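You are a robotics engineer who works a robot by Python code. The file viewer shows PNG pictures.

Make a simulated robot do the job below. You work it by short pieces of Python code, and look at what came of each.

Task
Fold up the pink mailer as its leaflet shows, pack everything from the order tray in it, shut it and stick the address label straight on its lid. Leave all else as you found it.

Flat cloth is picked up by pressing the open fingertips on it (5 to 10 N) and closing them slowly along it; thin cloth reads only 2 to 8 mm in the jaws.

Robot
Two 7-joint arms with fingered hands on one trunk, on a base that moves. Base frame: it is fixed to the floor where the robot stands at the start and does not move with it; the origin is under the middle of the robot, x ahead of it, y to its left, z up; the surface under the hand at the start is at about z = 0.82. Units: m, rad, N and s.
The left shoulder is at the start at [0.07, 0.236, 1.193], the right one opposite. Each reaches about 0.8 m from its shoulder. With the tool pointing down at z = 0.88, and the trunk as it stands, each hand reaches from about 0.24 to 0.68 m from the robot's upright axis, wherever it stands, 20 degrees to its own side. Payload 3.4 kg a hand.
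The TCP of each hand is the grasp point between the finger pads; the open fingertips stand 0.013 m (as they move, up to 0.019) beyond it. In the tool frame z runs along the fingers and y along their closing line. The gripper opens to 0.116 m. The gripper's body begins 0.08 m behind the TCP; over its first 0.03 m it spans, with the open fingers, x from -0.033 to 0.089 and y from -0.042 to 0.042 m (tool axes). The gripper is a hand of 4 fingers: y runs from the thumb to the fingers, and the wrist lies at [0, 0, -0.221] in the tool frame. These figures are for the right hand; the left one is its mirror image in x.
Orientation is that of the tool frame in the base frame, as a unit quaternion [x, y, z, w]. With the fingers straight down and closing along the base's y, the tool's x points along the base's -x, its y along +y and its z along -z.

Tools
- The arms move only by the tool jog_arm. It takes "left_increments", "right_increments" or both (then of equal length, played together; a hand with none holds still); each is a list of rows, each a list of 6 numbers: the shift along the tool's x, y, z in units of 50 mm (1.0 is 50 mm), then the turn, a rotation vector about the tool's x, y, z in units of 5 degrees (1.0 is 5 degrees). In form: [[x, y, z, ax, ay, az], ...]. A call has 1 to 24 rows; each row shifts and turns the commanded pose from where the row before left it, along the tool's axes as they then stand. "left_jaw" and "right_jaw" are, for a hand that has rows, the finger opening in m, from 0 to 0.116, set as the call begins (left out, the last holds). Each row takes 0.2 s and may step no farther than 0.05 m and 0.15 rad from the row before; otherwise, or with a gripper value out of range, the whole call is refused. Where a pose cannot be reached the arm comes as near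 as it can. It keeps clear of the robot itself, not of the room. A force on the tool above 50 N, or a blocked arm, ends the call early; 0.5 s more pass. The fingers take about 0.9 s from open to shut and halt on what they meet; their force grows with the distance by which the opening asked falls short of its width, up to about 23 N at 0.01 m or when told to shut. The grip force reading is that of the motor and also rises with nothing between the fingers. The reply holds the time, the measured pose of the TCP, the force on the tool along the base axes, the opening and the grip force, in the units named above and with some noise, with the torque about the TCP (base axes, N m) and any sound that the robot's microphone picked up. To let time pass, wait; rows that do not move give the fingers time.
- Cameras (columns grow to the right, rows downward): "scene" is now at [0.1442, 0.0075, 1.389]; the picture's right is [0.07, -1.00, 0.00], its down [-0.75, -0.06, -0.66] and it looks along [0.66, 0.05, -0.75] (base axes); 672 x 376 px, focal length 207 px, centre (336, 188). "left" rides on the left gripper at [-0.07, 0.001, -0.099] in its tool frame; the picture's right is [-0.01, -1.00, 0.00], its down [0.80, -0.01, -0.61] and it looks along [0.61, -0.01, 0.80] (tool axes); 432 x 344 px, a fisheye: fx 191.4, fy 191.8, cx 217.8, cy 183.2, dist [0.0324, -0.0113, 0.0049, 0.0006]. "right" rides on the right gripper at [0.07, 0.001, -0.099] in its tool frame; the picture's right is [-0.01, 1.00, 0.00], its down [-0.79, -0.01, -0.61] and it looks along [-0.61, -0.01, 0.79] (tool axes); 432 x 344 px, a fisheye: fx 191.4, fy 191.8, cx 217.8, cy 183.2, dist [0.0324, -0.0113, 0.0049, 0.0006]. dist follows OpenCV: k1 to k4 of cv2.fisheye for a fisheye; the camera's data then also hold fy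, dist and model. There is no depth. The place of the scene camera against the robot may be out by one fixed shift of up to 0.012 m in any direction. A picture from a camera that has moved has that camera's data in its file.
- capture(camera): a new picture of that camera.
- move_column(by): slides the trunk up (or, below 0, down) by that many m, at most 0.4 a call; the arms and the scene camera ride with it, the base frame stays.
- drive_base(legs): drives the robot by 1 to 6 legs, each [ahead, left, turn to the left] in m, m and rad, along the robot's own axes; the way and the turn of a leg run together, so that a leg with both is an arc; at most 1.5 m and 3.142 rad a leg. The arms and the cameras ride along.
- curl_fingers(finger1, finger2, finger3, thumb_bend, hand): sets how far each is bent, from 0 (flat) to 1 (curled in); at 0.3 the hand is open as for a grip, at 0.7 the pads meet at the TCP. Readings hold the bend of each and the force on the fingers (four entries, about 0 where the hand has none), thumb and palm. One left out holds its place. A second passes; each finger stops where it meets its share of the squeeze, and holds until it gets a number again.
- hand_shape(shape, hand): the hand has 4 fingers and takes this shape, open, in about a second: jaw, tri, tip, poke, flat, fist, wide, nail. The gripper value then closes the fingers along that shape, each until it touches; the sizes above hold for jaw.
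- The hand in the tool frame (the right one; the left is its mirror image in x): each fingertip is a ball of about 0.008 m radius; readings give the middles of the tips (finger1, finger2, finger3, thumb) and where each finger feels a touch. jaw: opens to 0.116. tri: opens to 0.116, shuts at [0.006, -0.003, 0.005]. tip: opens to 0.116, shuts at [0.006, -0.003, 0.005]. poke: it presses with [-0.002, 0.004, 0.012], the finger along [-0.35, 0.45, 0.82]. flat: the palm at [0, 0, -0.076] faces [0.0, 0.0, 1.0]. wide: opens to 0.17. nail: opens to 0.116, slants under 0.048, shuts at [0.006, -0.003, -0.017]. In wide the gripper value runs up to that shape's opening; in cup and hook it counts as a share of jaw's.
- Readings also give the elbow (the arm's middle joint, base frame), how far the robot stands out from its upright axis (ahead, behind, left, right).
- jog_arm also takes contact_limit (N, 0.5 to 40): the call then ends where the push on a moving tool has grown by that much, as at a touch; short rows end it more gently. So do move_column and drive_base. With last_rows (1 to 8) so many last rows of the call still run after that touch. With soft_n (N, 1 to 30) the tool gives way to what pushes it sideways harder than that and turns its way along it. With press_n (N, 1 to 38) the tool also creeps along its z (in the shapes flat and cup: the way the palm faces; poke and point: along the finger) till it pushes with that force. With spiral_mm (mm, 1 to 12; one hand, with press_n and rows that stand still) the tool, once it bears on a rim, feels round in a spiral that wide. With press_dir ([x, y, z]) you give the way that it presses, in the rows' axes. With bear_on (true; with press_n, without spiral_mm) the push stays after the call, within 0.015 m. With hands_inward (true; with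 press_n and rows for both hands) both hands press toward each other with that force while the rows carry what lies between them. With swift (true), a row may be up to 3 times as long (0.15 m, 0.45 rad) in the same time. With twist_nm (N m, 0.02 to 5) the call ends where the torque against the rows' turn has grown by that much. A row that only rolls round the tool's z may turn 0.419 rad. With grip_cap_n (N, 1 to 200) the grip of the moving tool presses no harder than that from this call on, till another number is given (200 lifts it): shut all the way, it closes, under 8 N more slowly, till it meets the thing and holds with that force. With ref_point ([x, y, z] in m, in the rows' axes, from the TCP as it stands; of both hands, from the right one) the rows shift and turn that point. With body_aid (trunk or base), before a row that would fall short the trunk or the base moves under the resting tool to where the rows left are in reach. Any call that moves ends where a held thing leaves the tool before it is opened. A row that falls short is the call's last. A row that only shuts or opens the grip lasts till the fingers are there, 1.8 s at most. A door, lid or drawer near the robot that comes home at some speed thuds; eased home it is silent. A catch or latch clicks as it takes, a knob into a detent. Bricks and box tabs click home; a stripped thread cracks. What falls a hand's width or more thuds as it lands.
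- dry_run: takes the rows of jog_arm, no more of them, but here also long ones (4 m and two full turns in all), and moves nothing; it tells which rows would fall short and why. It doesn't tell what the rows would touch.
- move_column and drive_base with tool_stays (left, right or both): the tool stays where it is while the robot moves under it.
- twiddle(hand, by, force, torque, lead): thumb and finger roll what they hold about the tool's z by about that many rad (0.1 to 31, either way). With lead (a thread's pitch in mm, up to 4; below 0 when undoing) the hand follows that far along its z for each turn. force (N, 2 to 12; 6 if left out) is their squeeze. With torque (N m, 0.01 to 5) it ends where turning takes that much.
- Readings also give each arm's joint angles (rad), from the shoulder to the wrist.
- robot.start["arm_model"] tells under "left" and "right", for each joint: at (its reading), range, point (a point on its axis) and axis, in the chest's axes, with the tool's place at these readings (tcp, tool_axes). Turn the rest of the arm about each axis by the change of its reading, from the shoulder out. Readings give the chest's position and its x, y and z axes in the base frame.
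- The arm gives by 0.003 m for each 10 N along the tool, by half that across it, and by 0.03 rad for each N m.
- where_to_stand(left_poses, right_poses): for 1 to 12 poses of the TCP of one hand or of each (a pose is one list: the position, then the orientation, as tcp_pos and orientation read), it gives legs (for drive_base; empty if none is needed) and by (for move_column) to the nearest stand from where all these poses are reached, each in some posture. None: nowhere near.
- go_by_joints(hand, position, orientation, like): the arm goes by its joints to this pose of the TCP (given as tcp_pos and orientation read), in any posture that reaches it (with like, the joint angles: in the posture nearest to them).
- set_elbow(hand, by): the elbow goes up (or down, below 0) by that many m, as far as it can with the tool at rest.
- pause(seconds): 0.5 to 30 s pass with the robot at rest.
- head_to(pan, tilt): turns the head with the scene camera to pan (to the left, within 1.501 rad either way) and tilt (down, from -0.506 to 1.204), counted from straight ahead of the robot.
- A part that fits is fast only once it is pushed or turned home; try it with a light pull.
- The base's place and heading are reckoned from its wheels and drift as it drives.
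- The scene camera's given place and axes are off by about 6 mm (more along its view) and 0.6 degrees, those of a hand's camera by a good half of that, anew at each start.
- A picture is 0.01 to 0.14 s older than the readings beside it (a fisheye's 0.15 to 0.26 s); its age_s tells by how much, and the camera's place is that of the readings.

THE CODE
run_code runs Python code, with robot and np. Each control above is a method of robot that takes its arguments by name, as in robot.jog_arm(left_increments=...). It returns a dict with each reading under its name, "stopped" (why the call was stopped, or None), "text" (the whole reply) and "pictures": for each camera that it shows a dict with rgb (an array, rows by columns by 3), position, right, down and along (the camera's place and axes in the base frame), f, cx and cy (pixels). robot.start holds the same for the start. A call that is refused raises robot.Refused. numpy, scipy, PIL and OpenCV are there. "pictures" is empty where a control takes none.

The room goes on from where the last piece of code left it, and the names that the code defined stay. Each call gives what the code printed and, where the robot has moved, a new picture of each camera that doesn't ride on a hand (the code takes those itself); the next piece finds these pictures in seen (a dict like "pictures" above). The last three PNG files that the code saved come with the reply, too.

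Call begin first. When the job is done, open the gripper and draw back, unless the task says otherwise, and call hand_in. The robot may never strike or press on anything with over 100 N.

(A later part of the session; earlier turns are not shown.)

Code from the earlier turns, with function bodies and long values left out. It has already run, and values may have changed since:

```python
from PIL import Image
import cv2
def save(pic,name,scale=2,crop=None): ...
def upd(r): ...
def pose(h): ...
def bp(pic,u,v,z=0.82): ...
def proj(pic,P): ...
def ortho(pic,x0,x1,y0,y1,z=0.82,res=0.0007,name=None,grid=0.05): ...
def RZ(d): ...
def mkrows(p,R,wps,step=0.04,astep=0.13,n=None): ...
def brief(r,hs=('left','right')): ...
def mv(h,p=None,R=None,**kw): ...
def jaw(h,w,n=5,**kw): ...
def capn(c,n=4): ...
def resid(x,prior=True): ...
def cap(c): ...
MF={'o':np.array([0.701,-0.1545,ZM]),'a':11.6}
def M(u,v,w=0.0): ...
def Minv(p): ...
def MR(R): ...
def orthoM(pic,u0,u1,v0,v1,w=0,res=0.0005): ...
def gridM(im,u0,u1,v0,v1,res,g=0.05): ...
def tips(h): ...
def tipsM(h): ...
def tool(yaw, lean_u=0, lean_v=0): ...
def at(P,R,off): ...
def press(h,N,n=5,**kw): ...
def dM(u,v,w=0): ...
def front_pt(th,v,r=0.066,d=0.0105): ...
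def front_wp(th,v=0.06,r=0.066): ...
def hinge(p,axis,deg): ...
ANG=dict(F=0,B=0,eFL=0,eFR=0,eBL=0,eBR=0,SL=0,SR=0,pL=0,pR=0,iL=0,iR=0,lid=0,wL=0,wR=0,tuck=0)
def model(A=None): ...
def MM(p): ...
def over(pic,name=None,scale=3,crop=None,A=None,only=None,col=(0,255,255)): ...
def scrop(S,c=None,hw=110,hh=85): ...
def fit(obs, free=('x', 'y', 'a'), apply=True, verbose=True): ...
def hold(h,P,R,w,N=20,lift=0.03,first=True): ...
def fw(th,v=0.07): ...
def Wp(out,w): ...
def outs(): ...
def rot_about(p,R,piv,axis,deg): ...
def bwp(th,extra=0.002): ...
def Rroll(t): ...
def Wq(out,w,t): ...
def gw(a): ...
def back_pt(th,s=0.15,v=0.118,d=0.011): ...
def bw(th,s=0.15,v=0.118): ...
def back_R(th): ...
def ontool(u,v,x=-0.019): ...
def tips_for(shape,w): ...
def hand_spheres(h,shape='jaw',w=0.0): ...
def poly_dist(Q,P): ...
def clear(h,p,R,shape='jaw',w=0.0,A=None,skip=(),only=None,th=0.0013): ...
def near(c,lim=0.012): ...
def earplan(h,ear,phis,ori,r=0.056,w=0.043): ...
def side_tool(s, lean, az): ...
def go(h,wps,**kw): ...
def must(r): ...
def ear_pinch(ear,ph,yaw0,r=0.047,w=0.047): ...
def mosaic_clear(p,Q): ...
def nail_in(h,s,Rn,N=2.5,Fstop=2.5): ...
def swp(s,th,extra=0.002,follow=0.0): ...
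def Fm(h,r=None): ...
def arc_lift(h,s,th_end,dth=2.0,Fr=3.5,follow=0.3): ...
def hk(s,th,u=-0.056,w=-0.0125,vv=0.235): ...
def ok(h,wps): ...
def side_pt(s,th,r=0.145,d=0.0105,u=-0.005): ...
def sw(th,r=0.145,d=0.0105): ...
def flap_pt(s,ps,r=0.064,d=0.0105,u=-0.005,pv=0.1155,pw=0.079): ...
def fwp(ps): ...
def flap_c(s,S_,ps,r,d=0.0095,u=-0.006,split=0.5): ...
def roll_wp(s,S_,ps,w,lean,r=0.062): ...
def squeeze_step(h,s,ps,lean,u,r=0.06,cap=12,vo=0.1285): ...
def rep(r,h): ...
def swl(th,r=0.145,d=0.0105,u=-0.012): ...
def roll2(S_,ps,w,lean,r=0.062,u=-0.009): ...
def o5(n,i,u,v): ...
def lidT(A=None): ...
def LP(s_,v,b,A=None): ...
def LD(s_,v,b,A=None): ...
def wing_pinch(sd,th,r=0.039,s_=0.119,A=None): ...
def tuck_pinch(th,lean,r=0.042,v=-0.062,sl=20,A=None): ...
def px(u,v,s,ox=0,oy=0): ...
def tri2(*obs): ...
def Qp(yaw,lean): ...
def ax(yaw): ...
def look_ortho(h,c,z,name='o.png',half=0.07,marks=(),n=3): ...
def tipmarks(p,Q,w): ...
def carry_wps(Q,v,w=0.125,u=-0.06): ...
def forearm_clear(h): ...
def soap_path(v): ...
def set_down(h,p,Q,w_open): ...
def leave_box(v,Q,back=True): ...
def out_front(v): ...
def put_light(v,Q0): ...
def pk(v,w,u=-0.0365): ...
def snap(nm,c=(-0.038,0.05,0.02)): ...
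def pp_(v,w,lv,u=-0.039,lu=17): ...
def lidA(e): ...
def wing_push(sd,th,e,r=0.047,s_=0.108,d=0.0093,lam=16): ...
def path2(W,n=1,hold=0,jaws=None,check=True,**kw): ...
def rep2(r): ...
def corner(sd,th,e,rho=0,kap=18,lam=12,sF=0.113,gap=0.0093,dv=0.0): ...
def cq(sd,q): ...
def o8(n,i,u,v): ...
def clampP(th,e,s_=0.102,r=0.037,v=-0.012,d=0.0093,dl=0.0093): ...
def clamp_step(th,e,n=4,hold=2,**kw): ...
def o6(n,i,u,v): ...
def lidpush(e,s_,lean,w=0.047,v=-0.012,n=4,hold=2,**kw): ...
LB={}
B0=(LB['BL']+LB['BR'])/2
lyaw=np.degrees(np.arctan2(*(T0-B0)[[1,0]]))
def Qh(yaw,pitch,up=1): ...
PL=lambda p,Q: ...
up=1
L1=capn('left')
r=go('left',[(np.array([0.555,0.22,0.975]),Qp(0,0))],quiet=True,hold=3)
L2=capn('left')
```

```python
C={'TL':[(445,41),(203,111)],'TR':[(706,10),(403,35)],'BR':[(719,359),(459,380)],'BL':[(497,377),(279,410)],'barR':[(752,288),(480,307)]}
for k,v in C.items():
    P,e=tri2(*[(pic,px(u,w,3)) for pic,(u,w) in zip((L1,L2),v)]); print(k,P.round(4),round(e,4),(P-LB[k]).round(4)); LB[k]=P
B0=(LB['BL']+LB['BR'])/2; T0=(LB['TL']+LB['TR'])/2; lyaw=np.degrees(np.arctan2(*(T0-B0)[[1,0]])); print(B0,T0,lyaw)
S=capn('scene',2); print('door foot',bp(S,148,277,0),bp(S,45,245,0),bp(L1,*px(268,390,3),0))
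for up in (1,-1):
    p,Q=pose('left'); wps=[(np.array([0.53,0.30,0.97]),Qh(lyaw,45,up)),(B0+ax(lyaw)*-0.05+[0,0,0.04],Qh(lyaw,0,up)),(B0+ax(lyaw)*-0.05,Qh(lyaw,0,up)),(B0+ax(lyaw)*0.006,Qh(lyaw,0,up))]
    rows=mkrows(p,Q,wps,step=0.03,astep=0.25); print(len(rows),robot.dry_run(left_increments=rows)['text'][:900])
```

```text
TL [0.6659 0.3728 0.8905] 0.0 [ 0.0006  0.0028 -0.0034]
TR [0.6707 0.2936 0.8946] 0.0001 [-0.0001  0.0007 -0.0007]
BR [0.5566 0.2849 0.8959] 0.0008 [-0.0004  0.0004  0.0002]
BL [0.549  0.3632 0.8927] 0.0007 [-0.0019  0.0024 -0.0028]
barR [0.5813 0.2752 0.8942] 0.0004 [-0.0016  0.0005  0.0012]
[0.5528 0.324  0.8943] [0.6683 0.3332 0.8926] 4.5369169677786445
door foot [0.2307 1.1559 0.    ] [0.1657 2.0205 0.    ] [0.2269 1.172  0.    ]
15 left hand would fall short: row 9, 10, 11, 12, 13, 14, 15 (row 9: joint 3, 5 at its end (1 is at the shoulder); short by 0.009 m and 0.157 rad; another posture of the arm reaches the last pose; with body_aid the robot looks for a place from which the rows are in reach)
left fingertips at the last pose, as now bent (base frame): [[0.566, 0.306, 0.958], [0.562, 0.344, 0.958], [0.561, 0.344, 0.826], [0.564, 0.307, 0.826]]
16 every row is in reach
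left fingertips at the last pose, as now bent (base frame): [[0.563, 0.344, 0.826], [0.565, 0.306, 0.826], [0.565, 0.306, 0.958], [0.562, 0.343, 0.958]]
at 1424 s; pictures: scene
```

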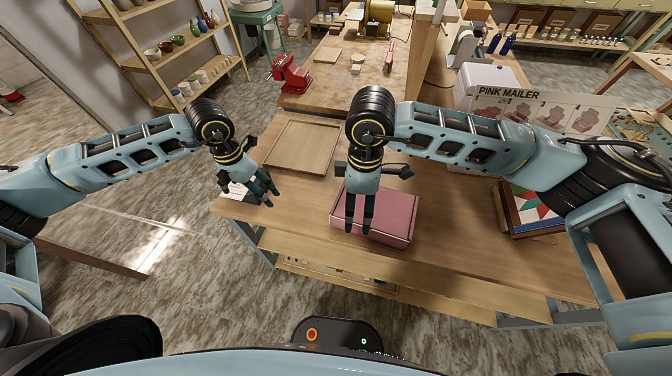

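```python
up=-1; B0=np.array([0.5535,0.3233,0.895]); lyaw=4.5
p,Q=pose('left'); wps=[(np.array([0.52,0.30,0.975]),Qh(lyaw,45,up)),(B0+ax(lyaw)*-0.05+[0,0,0.04],Qh(lyaw,0,up)),(B0+ax(lyaw)*-0.04,Qh(lyaw,0,up))]
full=wps+[(B0+[0,0,0.08],Qh(lyaw,10,up)),(M(-0.04,0,0.18),Qh(MF['a'],22,up)),(M(-0.04,0,0.116),Qh(MF['a'],22,up)),(M(-0.11,0,0.125),Qh(MF['a'],22,up))]
rows=mkrows(p,Q,full,step=0.075,astep=0.35); print(len(rows),robot.dry_run(left_increments=rows)['text'][:500])
r=jaw('left',0.03,n=4,grip_cap_n=200)
r=go('left',wps,hold=2); print(r['left_joint angles'],r['left_elbow']); print(tips('left'))
L=capn('left'); save(L,'l.png',3); S=capn('scene'); save(S,'s.png',6,(170,150,300,250))
```

```text
20 every row is in reach
left fingertips at the last pose, as now bent (base frame): [[0.536, -0.086, 0.881], [0.534, -0.124, 0.881], [0.584, -0.126, 1.003], [0.585, -0.089, 1.004]]
t=1426.8 
 L p=[0.5551 0.2209 0.9767] z=[ 0.01  0.   -1.  ] y=[-0.  1.  0.] F=[-0.3 -0.6 -0.3] w=0.0283 gf=0.1 ff=[0.0, 0.0, 0.0, 0.0, 0.1, 0.1]
  >> left joints allow a turn about the tool's z of: [1.92, -4.014]
t=1433.5 
 L p=[0.5146 0.3191 0.8944] z=[ 1.    0.08 -0.  ] y=[-0. -0. -1.] F=[-0.1 -0.1  0.4] w=0.0287 gf=0.0 ff=[0.0, 0.0, 0.0, 0.1, 0.0, 0.0]
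  >> left joints allow a turn about the tool's z of: [1.047, -6.283]
[-0.536, -0.003, 0.538, 1.766, -0.988, 0.733, -1.981] [0.0927, 0.1008, 1.0011]
[[0.5183 0.3383 0.871 ]
 [0.5211 0.301  0.8714]
 [0.5207 0.3004 0.9172]
 [0.5186 0.337  0.9172]]
at 1434 s; pictures: scene, l.png, s.png
```

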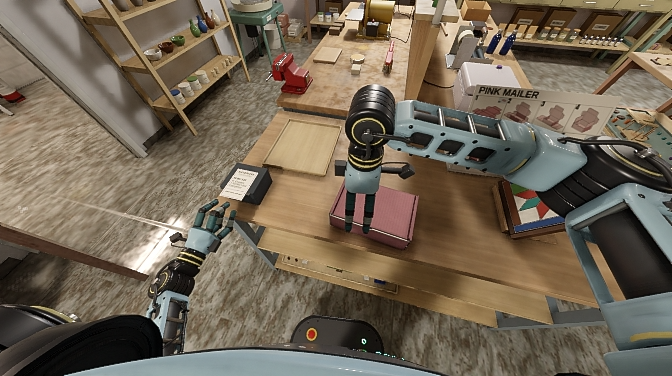

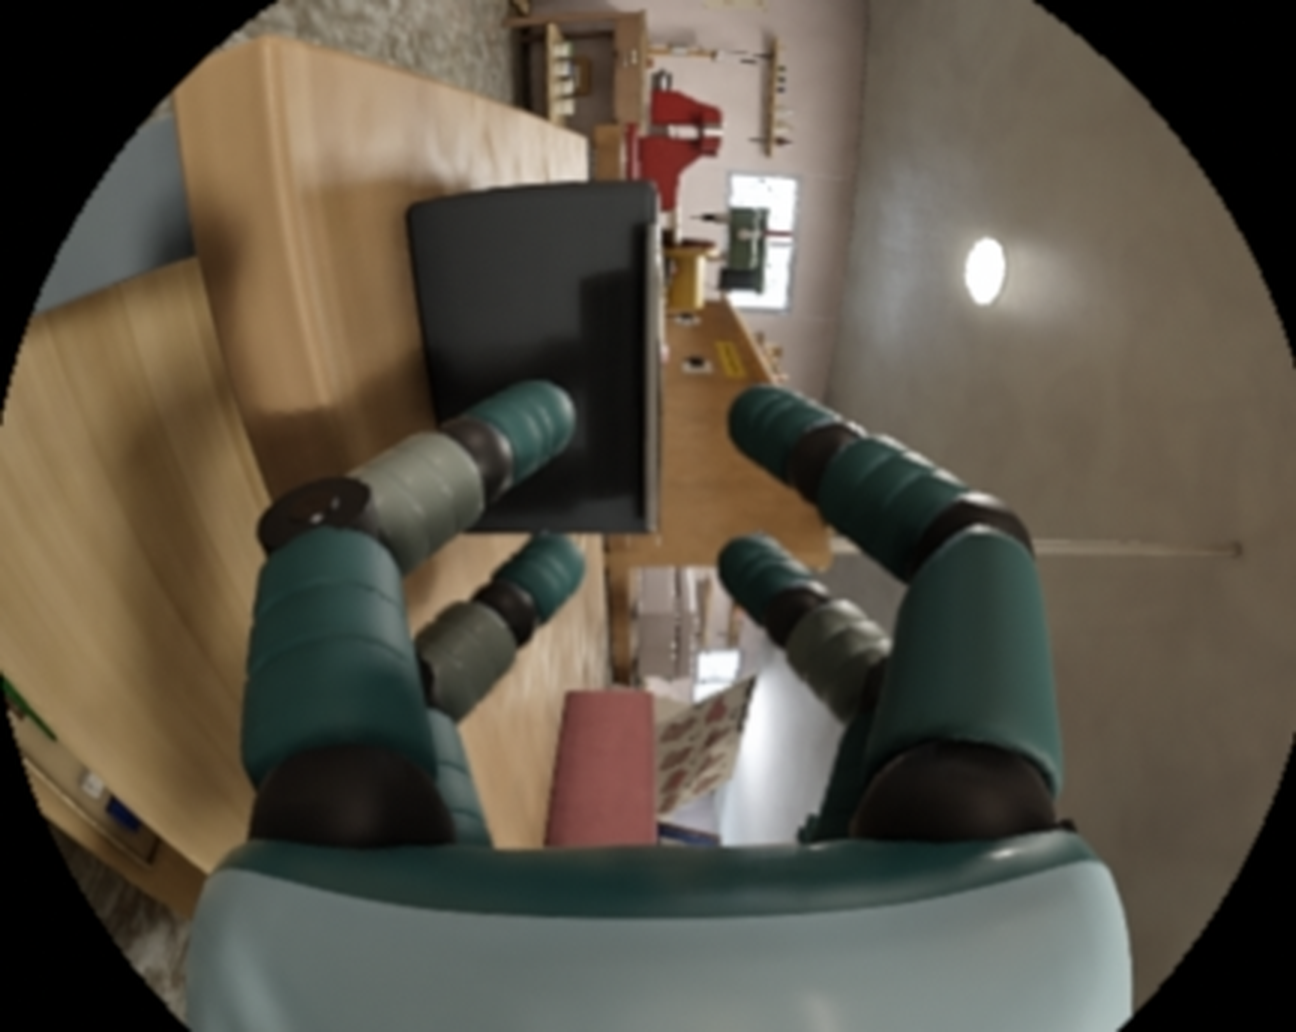

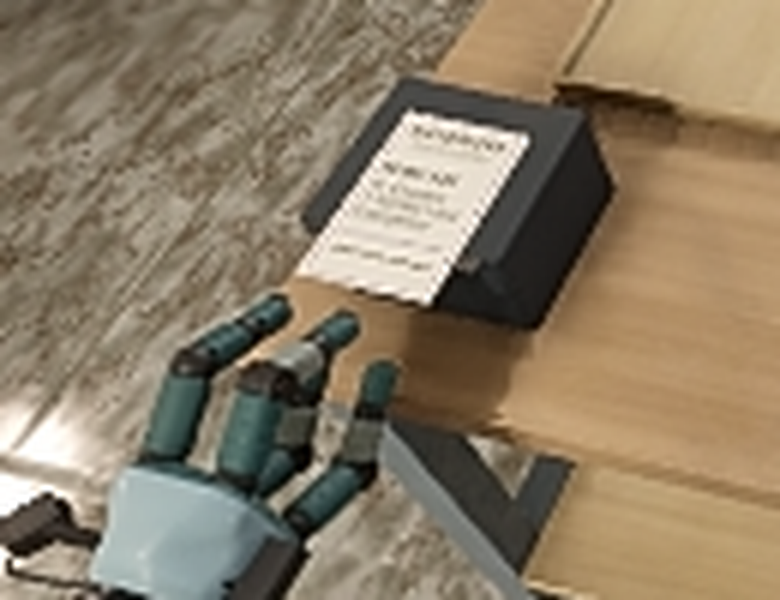

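```python
def labc(B,yaw,pitch=0):
    a=RZ(yaw).apply([np.cos(np.radians(pitch)),0,-np.sin(np.radians(pitch))]); l=RZ(yaw).apply([0,1,0])
    return np.array([B+l*0.0381,B-l*0.0381,B-l*0.0381+a*0.1143,B+l*0.0381+a*0.1143])
def drawpoly(pic,polys,name,scale,crop):
    im=np.array(Image.fromarray(pic['rgb']).resize((pic['rgb'].shape[1]*scale,pic['rgb'].shape[0]*scale),Image.LANCZOS))
    for pts,col in polys:
        for a,b in zip(pts,np.roll(pts,-1,0)):
            W=a+(b-a)*np.linspace(0,1,12)[:,None]; uv=(proj(pic,W)+0.5)*scale-0.5
            cv2.polylines(im,[np.round(uv*16).astype(np.int32)],False,col,1,cv2.LINE_AA,4)
    im=im[crop[1]*scale:crop[3]*scale,crop[0]*scale:crop[2]*scale]; Image.fromarray(im).save(name)
L=capn('left',6); save(L,'l0.png',8,(170,50,270,200))
drawpoly(L,[(labc(B0,lyaw),(0,255,255))],'l.png',8,(170,50,270,200))
print(proj(L,labc(B0,lyaw)),proj(L,labc(B0+[0,0,0.002],lyaw)),proj(L,tips('left')),L['position'])
```

```text
[[218.113   96.6015]
 [216.808  182.3507]
 [217.0255 132.5123]
 [217.8237  77.7936]] [[220.9531  96.6471]
 [219.0176 182.3741]
 [218.4483 132.5304]
 [219.4274  77.818 ]] [[177.7878 142.8387]
 [183.8129 190.7454]
 [248.1266 192.5208]
 [254.3441 145.6466]] [0.4116 0.3802 0.8941]
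at 1434 s; pictures: l0.png, l.png
```

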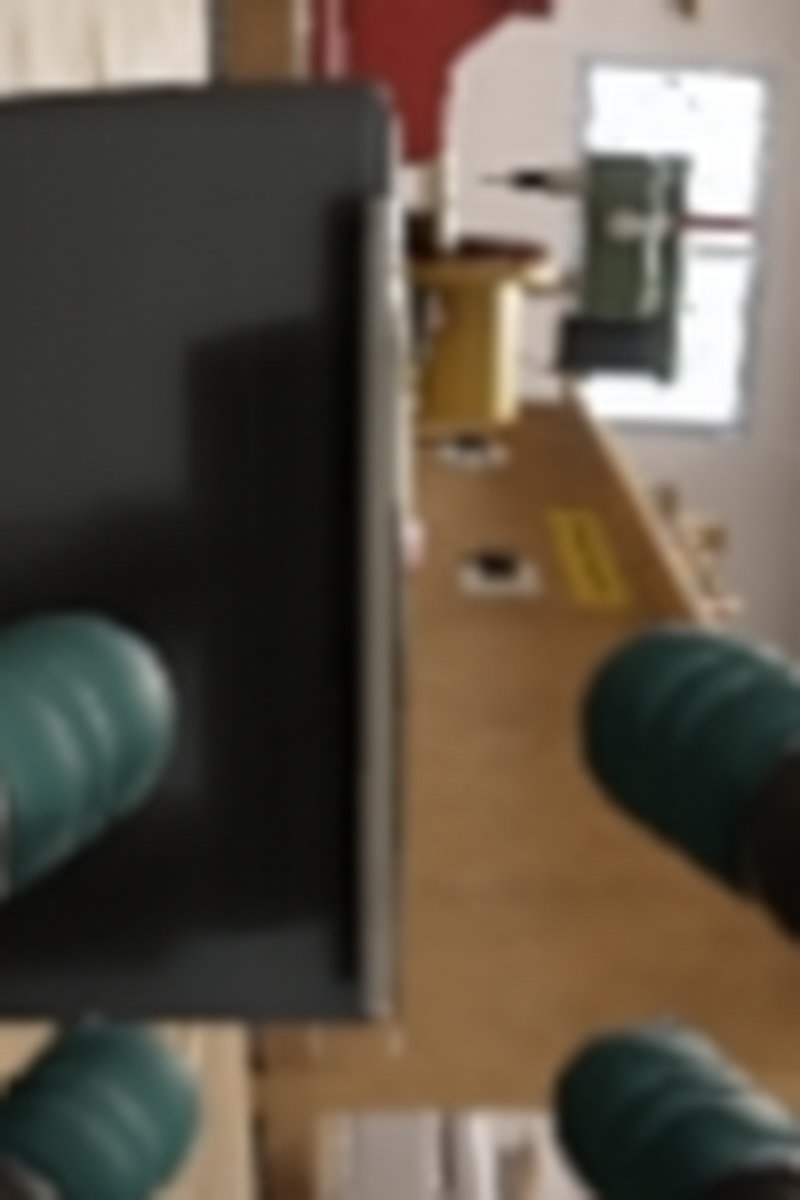

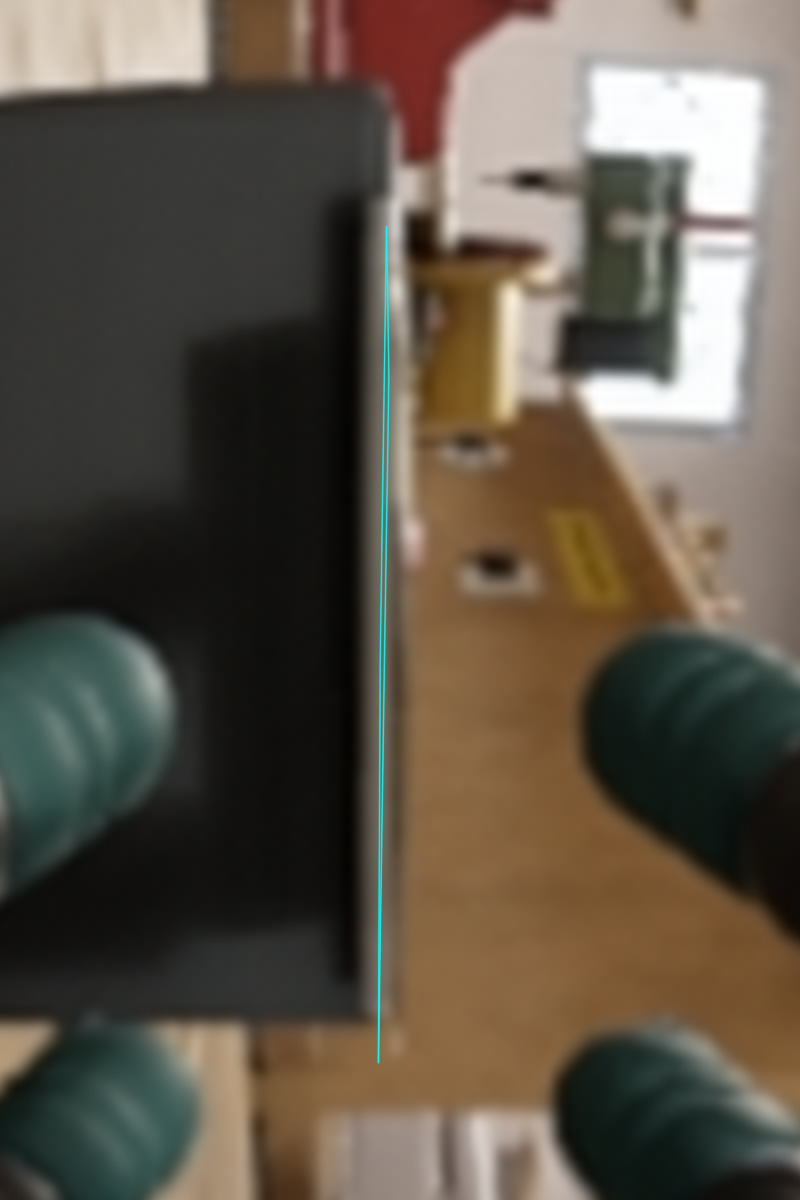

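```python
B0[2]=0.8968
r=go('left',[(B0+ax(lyaw)*-0.012,Qh(lyaw,0,up))],hold=2,quiet=True)
r=go('left',[(B0+ax(lyaw)*0.0065,Qh(lyaw,0,up))],hold=3,step=0.008,contact_limit=2)
print((tips('left')-B0)@np.array([ax(lyaw),ax(lyaw+90),[0,0,1]]).T)
L=capn('left',4); save(L,'l0.png',5,(130,50,310,260))
S=capn('scene'); drawpoly(S,[(labc(B0,lyaw),(0,255,255))],'s.png',9,(190,155,290,235))
```

```text
t=1436.0 
 L p=[0.56   0.3244 0.8972] z=[ 1.    0.08 -0.  ] y=[-0. -0. -1.] F=[-0.2 -0.4 -0.5] w=0.0287 gf=0.2 ff=[0.0, 0.1, 0.0, 0.1, 0.0, 0.0]
  >> left joints allow a turn about the tool's z of: [1.047, -6.283]
[[ 0.0116  0.0195 -0.023 ]
 [ 0.0117 -0.0179 -0.0226]
 [ 0.0113 -0.0185  0.0232]
 [ 0.0119  0.0181  0.0232]]
at 1436 s; pictures: scene, l0.png, s.png
```

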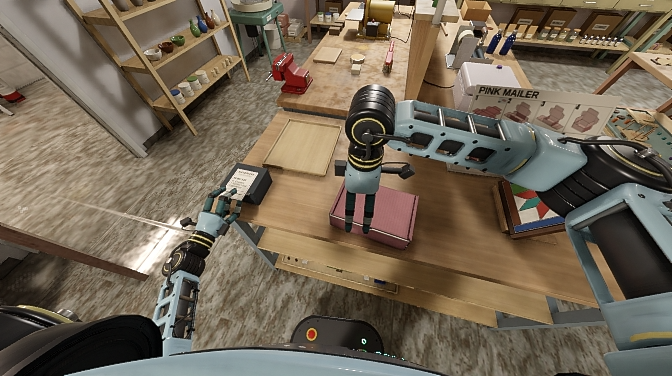

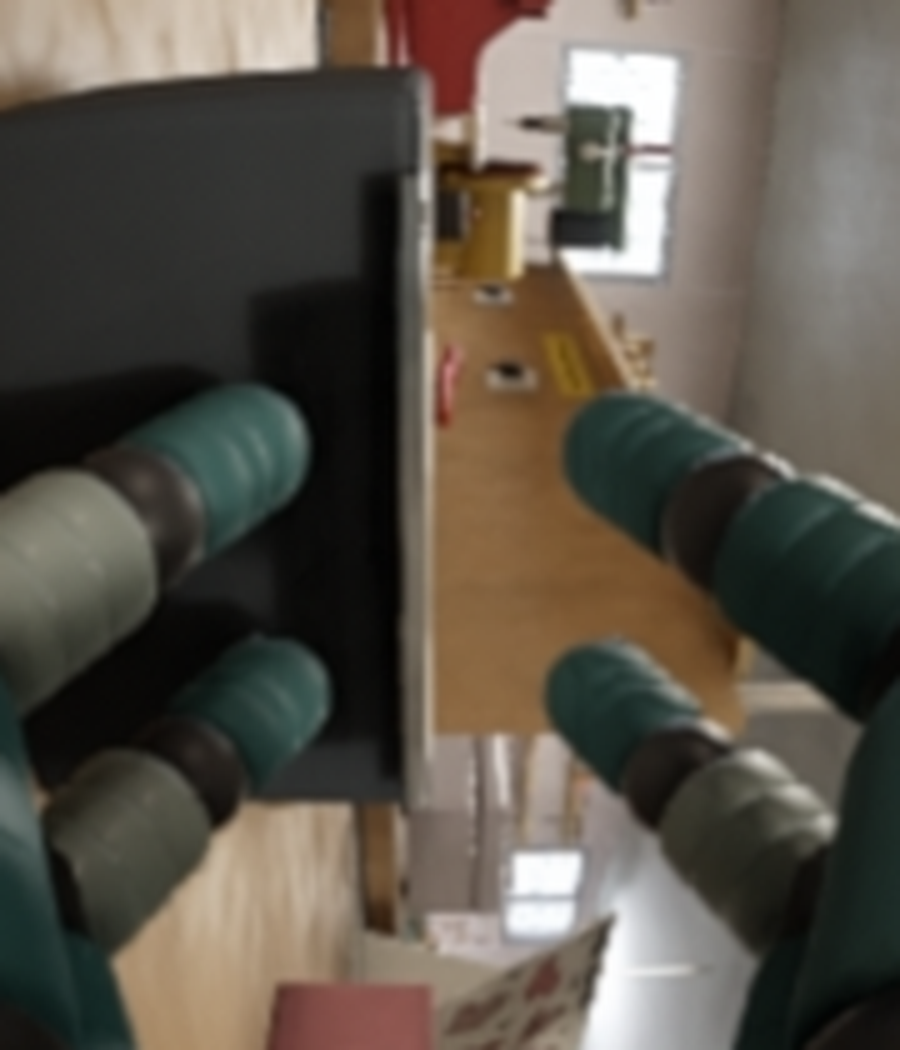

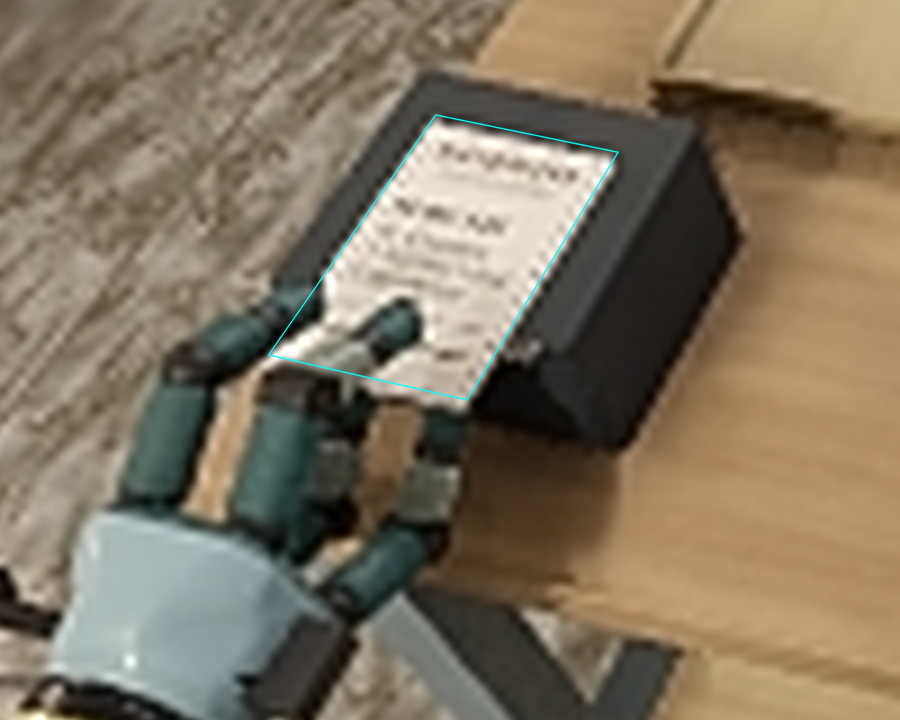

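```python
r=jaw('left',0.010,n=4); 
r=jaw('left',0.0,n=6,grip_cap_n=14)
print((tips('left')-B0)@np.array([ax(lyaw),ax(lyaw+90),[0,0,1]]).T); print(r['left_touch'] if 'left_touch' in r else '')
L=capn('left',4); save(L,'l0.png',5,(130,50,310,260))
S=capn('scene'); drawpoly(S,[(labc(B0,lyaw),(0,255,255))],'s.png',9,(190,155,290,235))
```

```text
t=1437.7 
 L p=[0.5599 0.3244 0.8971] z=[ 1.    0.08 -0.  ] y=[-0. -0. -1.] F=[-0.5  0.6  0.5] w=0.0092 gf=0.0 ff=[0.0, 0.1, 0.0, 0.0, 0.0, 0.0]
  >> left joints allow a turn about the tool's z of: [1.047, -6.283]
t=1439.3 
 L p=[0.56   0.3244 0.8972] z=[ 1.    0.08 -0.  ] y=[-0. -0. -1.] F=[-0.5  0.1  0.2] w=0.0000 gf=13.8 ff=[13.7, 12.3, 12.2, 0.0, 13.7, 0.0]
  >> left joints allow a turn about the tool's z of: [1.047, -6.283]
[[ 0.0105  0.0198 -0.0049]
 [ 0.01   -0.0182 -0.0058]
 [ 0.0104 -0.0183  0.0058]
 [ 0.0103  0.0179  0.0045]]
[[-0.0189, -0.0003, 0.0035], [0.0191, 0.0, 0.0044], [0.0181, 0.0005, 0.0045], [-0.0176, -0.0001, 0.0038]]
at 1439 s; pictures: scene, l0.png, s.png
```

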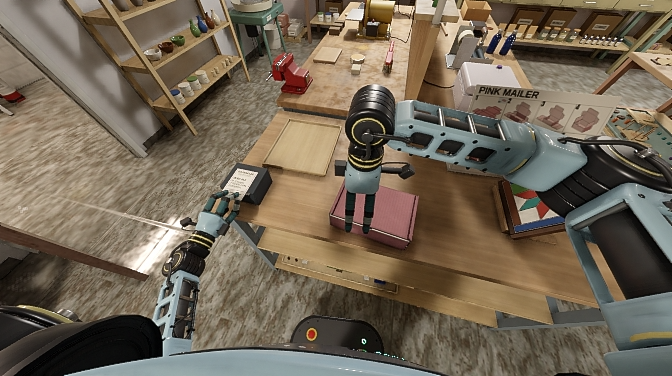

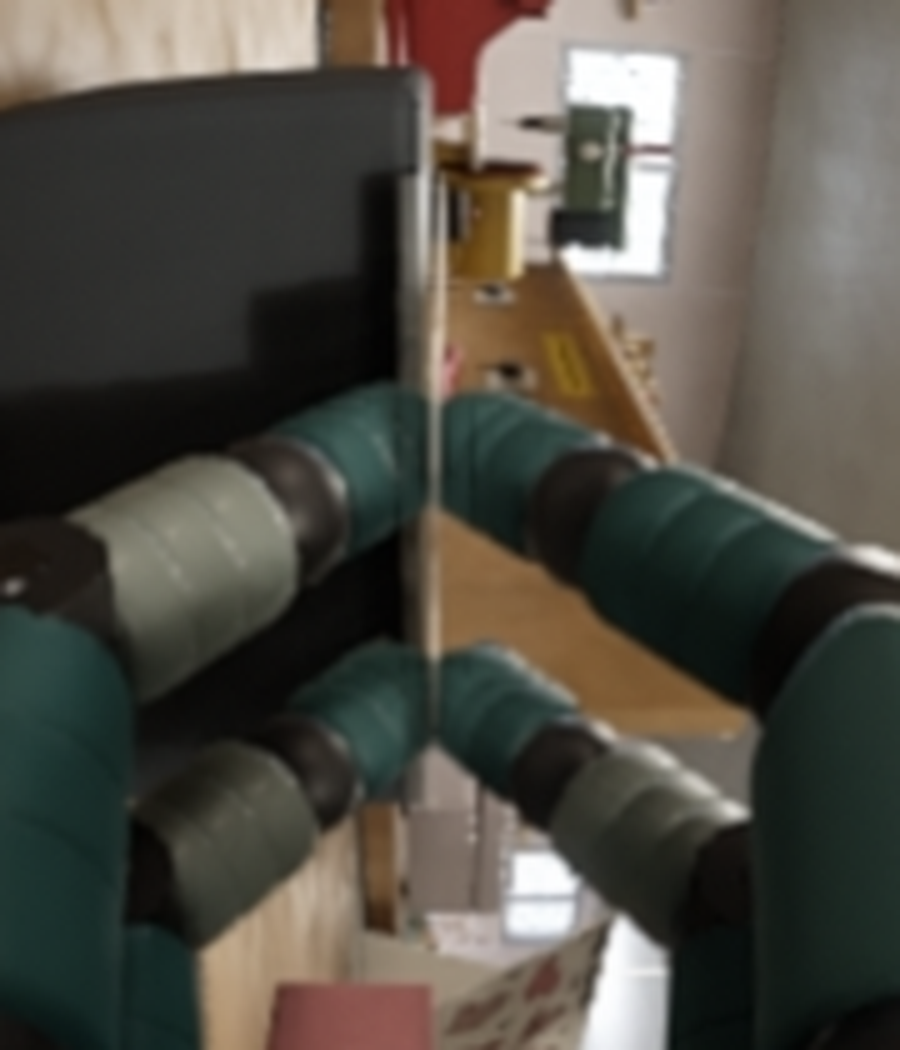

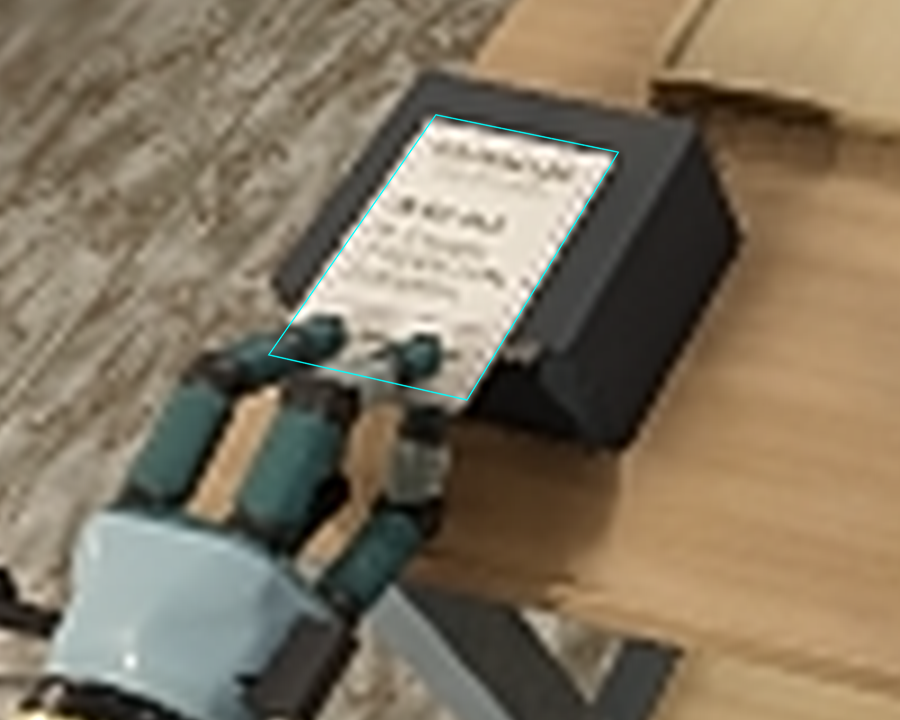

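```python
pg,Qg=pose('left')
LABT=Qg.inv().apply(labc(B0,lyaw)-pg); print(LABT)
for d,dz in [(-0.002,0.004),(-0.005,0.010),(-0.012,0.022)]:
    r=mv('left',pg+ax(lyaw)*d+[0,0,dz],Qg,hold=2,quiet=True); print(Fm('left').round(1),r['left_finger forces'],r['stopped'],[l for l in r['text'].split('\n') if 'heard' in l])
    if np.linalg.norm(Fm('left'))>5: break
def labW(): 
    p,Q=pose('left'); return p+Q.apply(LABT)
L=capn('left',4); save(L,'l0.png',5,(130,20,310,260))
S=capn('scene'); drawpoly(S,[(labW(),(0,255,255))],'s.png',9,(180,150,290,235))
```

```text
[[-0.0375  0.0004 -0.0065]
 [ 0.0387  0.0005 -0.0067]
 [ 0.039   0.0001  0.1076]
 [-0.0372  0.      0.1078]]
[0.2 0.4 0.1] [13.6, 12.2, 12.2, 0.0, 13.7, 0.0] None []
[-0.2 -0.7  0.1] [13.6, 12.2, 12.2, 0.0, 13.7, 0.0] None []
[0.3 0.5 0. ] [13.6, 12.2, 12.3, 0.0, 13.6, 0.1] None []
at 1441 s; pictures: scene, l0.png, s.png
```

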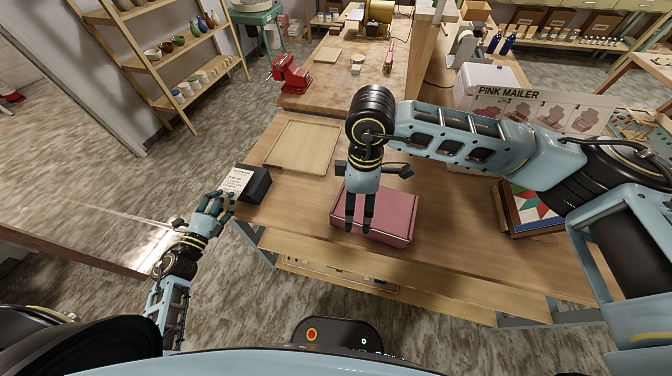

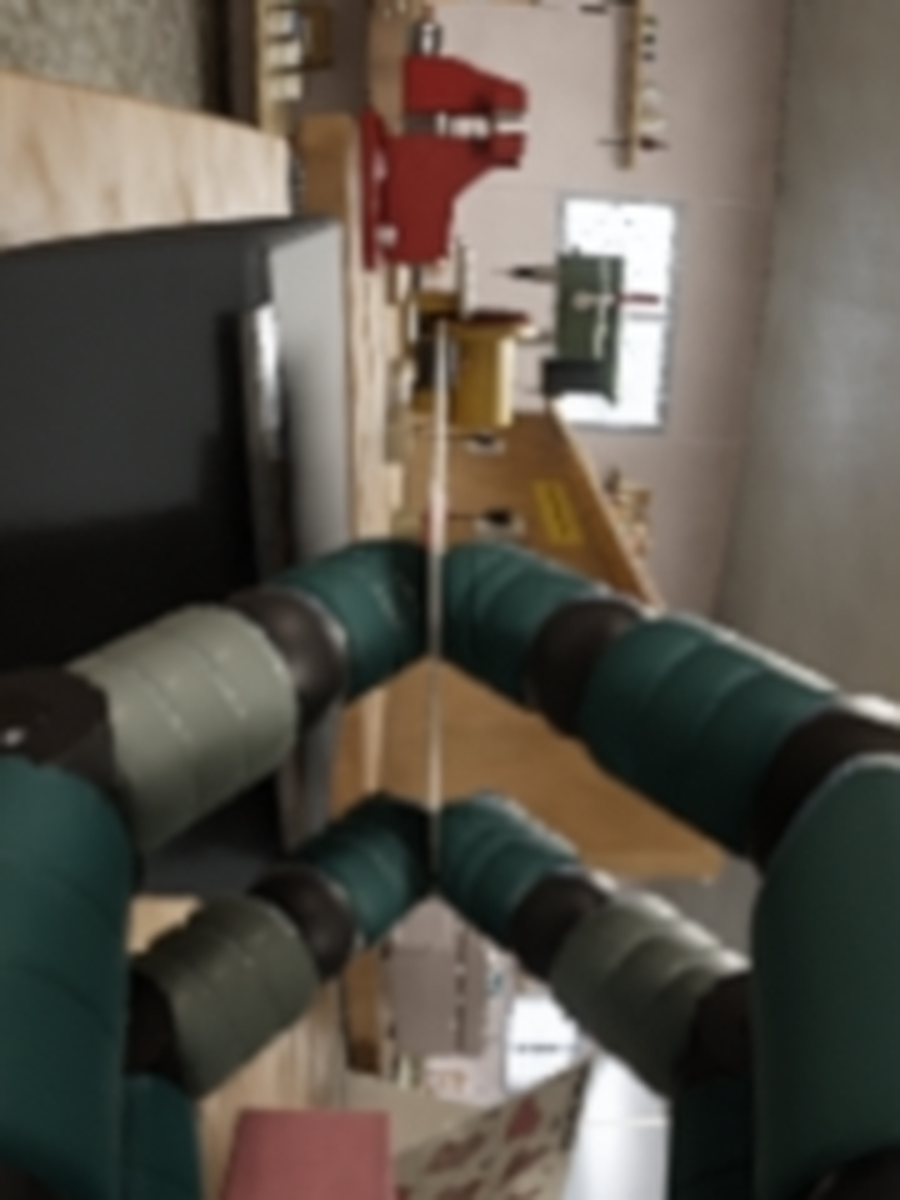

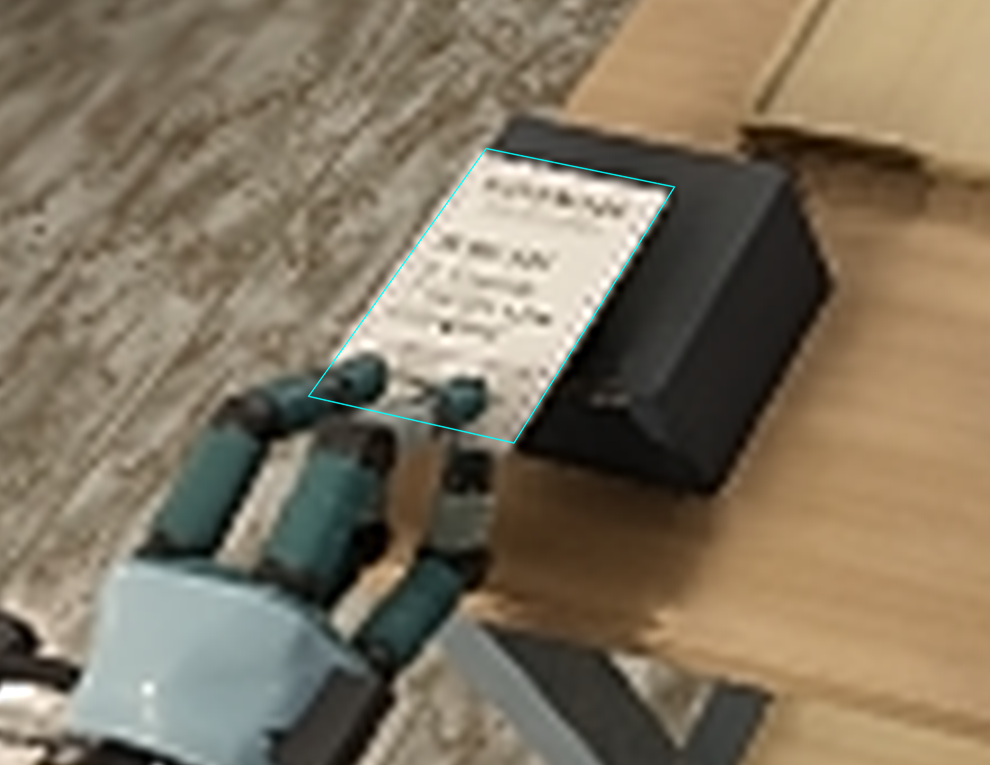

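```python
r=go('left',[(pg+ax(lyaw)*-0.03+[0,0,0.075],Qh(lyaw,5,up))],quiet=True)
r=go('right',[(M(0.0,0.0,0.17),tool(90,0,0))],quiet=True,hold=3)
Ra=capn('right',5); save(Ra,'r.png',3)
ims=[ortho(Ra,0.57,0.77,-0.25,0.03,z=0.8215+0.077,res=0.00025,grid=0.02)]
Image.fromarray(ims[0]).save('o.png')
```

```text
at 1444 s; pictures: scene, r.png, o.png
```

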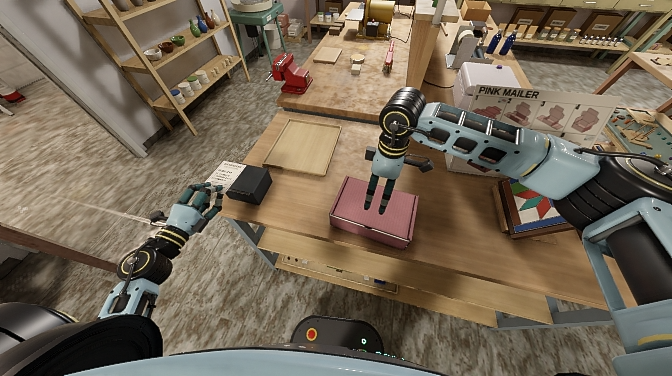

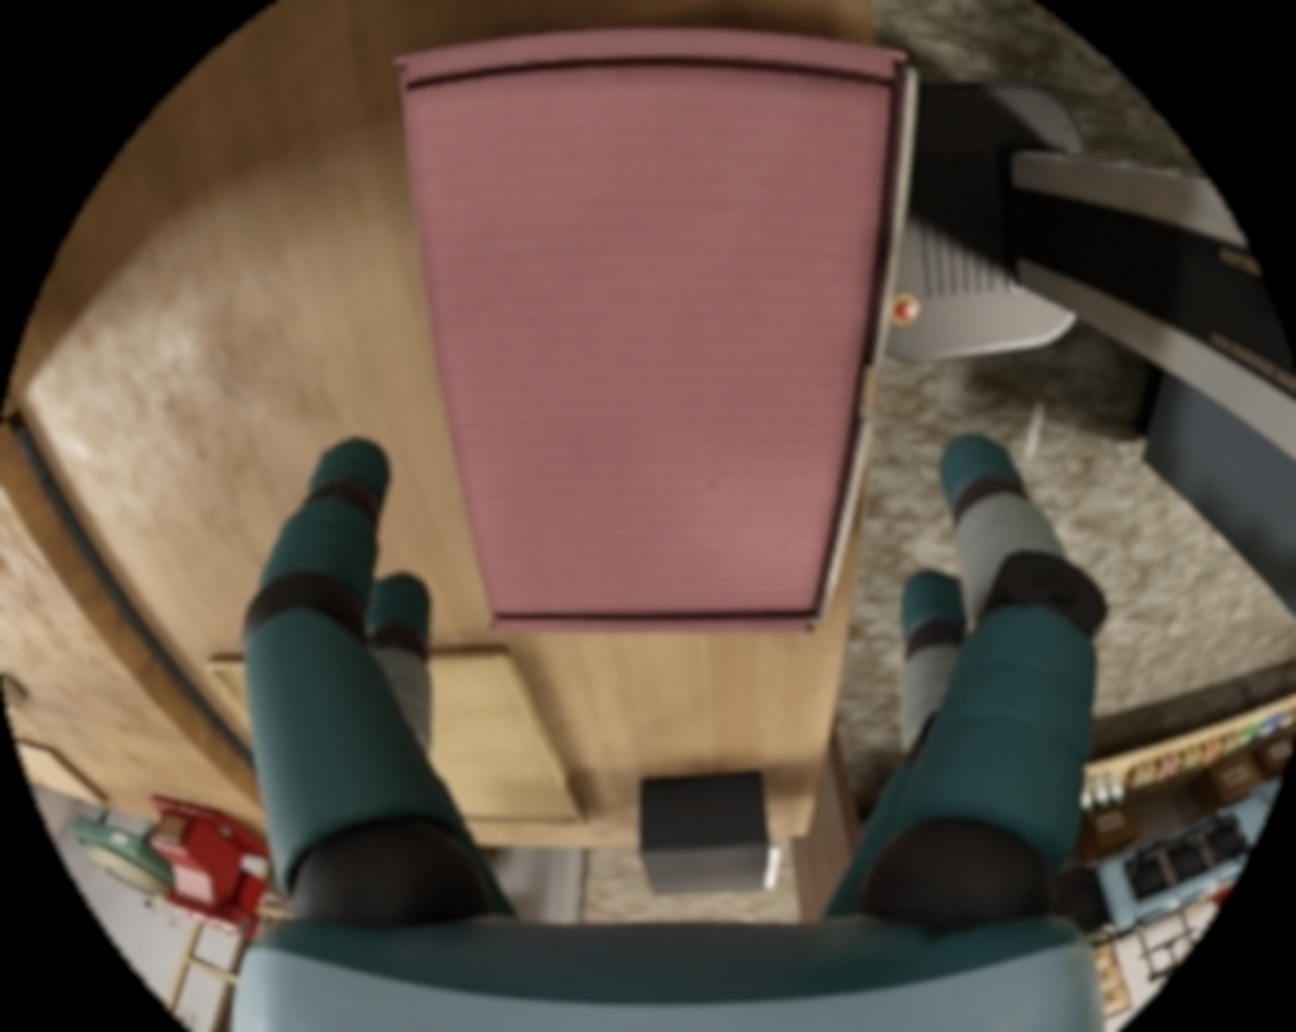

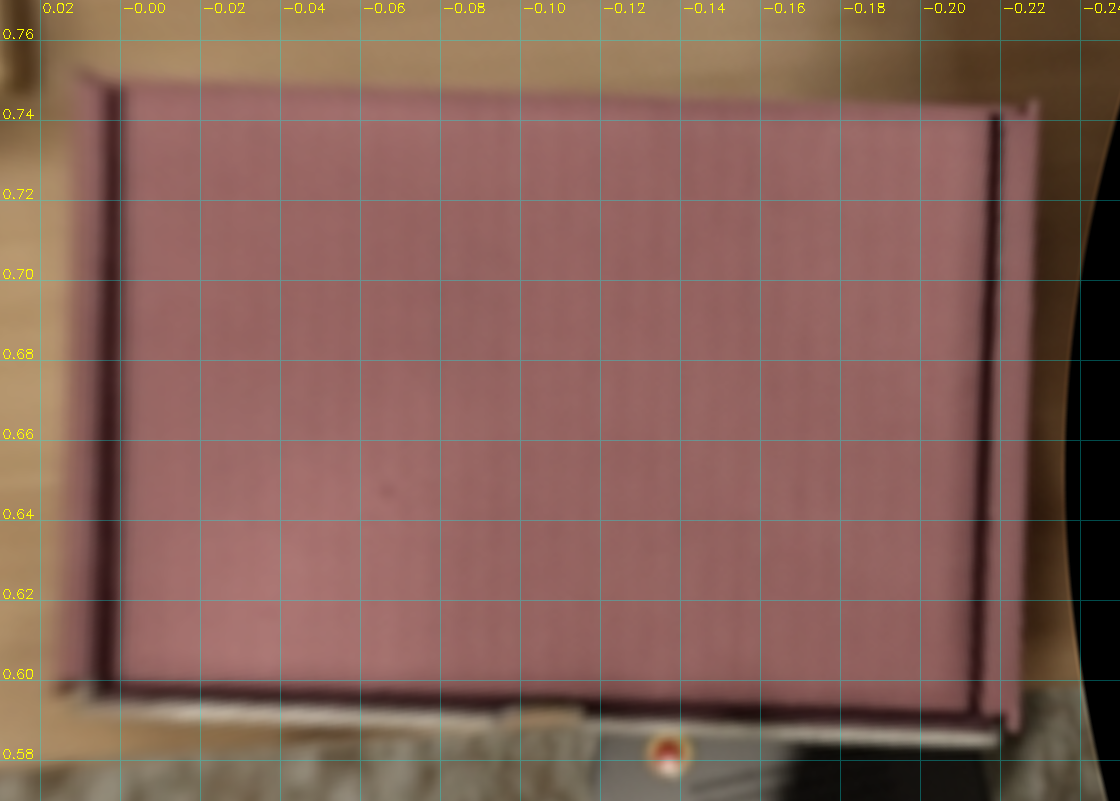

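```python
MF['o']=np.array([0.6705,-0.107,0.8215]); MF['a']=-1.8; ANG.update(B=89,F=88); ANG.update(**lidA(0)); ANG['tuck']=88
def labpose(phi,du=0,dv=0,dw=0,dyaw=0):
    Q=Qh(MF['a']+dyaw,phi,-1); far=(LABT[2]+LABT[3])/2
    return at(M(0.0005+0.0572+du,dv,0.0768+dw),Q,far),Q
for phi in (20,24,28):
    p,Q=labpose(phi); print(phi,Minv(p),[list(clear('left',p,Q,w=w,only=('lid','F')).items()) for w in (0,0.015)])
r=go('right',[(M(0.05,-0.01,0.21),tool(90,0,0))],quiet=True)
p,Q=labpose(24,dw=0.05,du=-0.02)
r=go('left',[(np.array([0.53,0.12,1.0]),Qh(0,15,-1)),(p,Q)],step=0.025,hold=2); print(r['left_joint angles'],r['left_elbow'])
p,Q=labpose(24,dw=0.012)
r=go('left',[(p,Q)],step=0.015,hold=3)
Ra=capn('right',5); drawpoly(Ra,[(labW(),(0,255,255))],'r.png',3,(0,0,432,344))
S=capn('scene'); drawpoly(S,[(labW(),(0,255,255))],'s.png',7,(300,150,440,280))
L=capn('left',4); save(L,'l.png',3)
```

```text
20 [-0.0435  0.0009  0.1137] [[('F', (0.0025, 'dist')), ('lid', (0.0077, 'dist'))], [('F', (-0.0008, 'dist')), ('lid', (0.0034, 'dist'))]]
24 [-0.0407  0.0009  0.1207] [[('F', (0.0119, 'dist')), ('lid', (0.0161, 'dist'))], [('F', (0.008, 'dist')), ('lid', (0.0122, 'dist'))]]
28 [-0.0374  0.0009  0.1274] [[('F', (0.0215, 'dist')), ('lid', (0.0251, 'dist'))], [('F', (0.0173, 'dist')), ('lid', (0.0213, 'dist'))]]
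Traceback (most recent call last):
  File "code199", line 9, in <module>
    r=go('left',[(np.array([0.53,0.12,1.0]),Qh(0,15,-1)),(p,Q)],step=0.025,hold=2); print(r['left_joint angles'],r['left_elbow'])
  File "code46", line 10, in go
    if 'every row is in reach' not in t: raise RuntimeError(t[:500])
                                         ^^^^^^^^^^^^^^^^^^^^^^^^^^^
RuntimeError: left hand would fall short: row 9, 10, 11 (row 9: joint 4 at its end (1 is at the shoulder); short by 0.006 m and 0.0 rad; another posture of the arm reaches the last pose; with body_aid the robot looks for a place from which the rows are in reach)
left fingertips at the last pose, as now bent (base frame): [[0.613, -0.086, 0.986], [0.611, -0.124, 0.986], [0.616, -0.124, 0.996], [0.617, -0.087, 0.996]]
at 1445 s; pictures: scene
```

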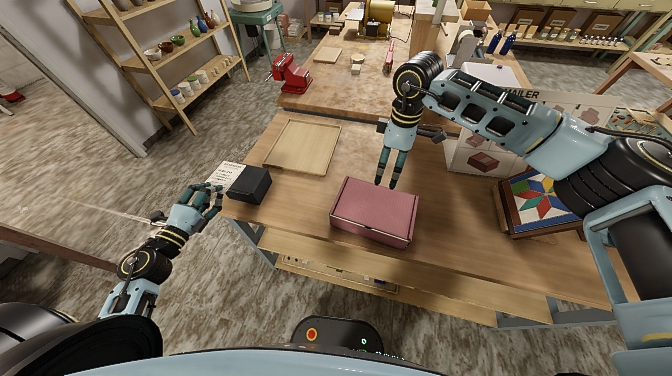

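```python
p,Q=labpose(24,dw=0.045,du=-0.0)
r=go('left',[(np.array([0.59,0.22,0.985]),Qh(2,8,-1)),(np.array([0.62,0.08,0.985]),Qh(0,15,-1)),(p,Q)],step=0.025,hold=2); print(r['left_joint angles'],r['left_elbow'])
p,Q=labpose(24,dw=0.012)
r=go('left',[(p,Q)],step=0.015,hold=3)
Ra=capn('right',5); drawpoly(Ra,[(labW(),(0,255,255))],'r.png',3,(0,0,432,344))
S=capn('scene'); drawpoly(S,[(labW(),(0,255,255))],'s.png',7,(300,150,440,280))
L=capn('left',4); save(L,'l.png',3)
```

```text
t=1449.7 
 L p=[ 0.6305 -0.1051  0.9882] z=[ 0.91 -0.02 -0.41] y=[-0.41  0.01 -0.91] F=[0.4 0.2 0.1] w=0.0000 gf=14.0 ff=[13.2, 11.5, 11.3, 0.0, 13.2, 0.0]
  >> left joints allow a turn about the tool's z of: [2.443, -1.047]
[0.077, 0.101, -1.058, 2.063, -0.717, -1.199, -2.307] [0.2448, 0.122, 0.9765]
t=1451.0 
 L p=[ 0.6307 -0.1046  0.9552] z=[ 0.91 -0.03 -0.41] y=[-0.41  0.01 -0.91] F=[ 1.1 -0.5  0.6] w=0.0000 gf=14.1 ff=[13.2, 11.5, 11.4, 0.0, 13.2, 0.1]
  >> left joints allow a turn about the tool's z of: [2.443, -1.222]
at 1451 s; pictures: scene, r.png, s.png, l.png
```

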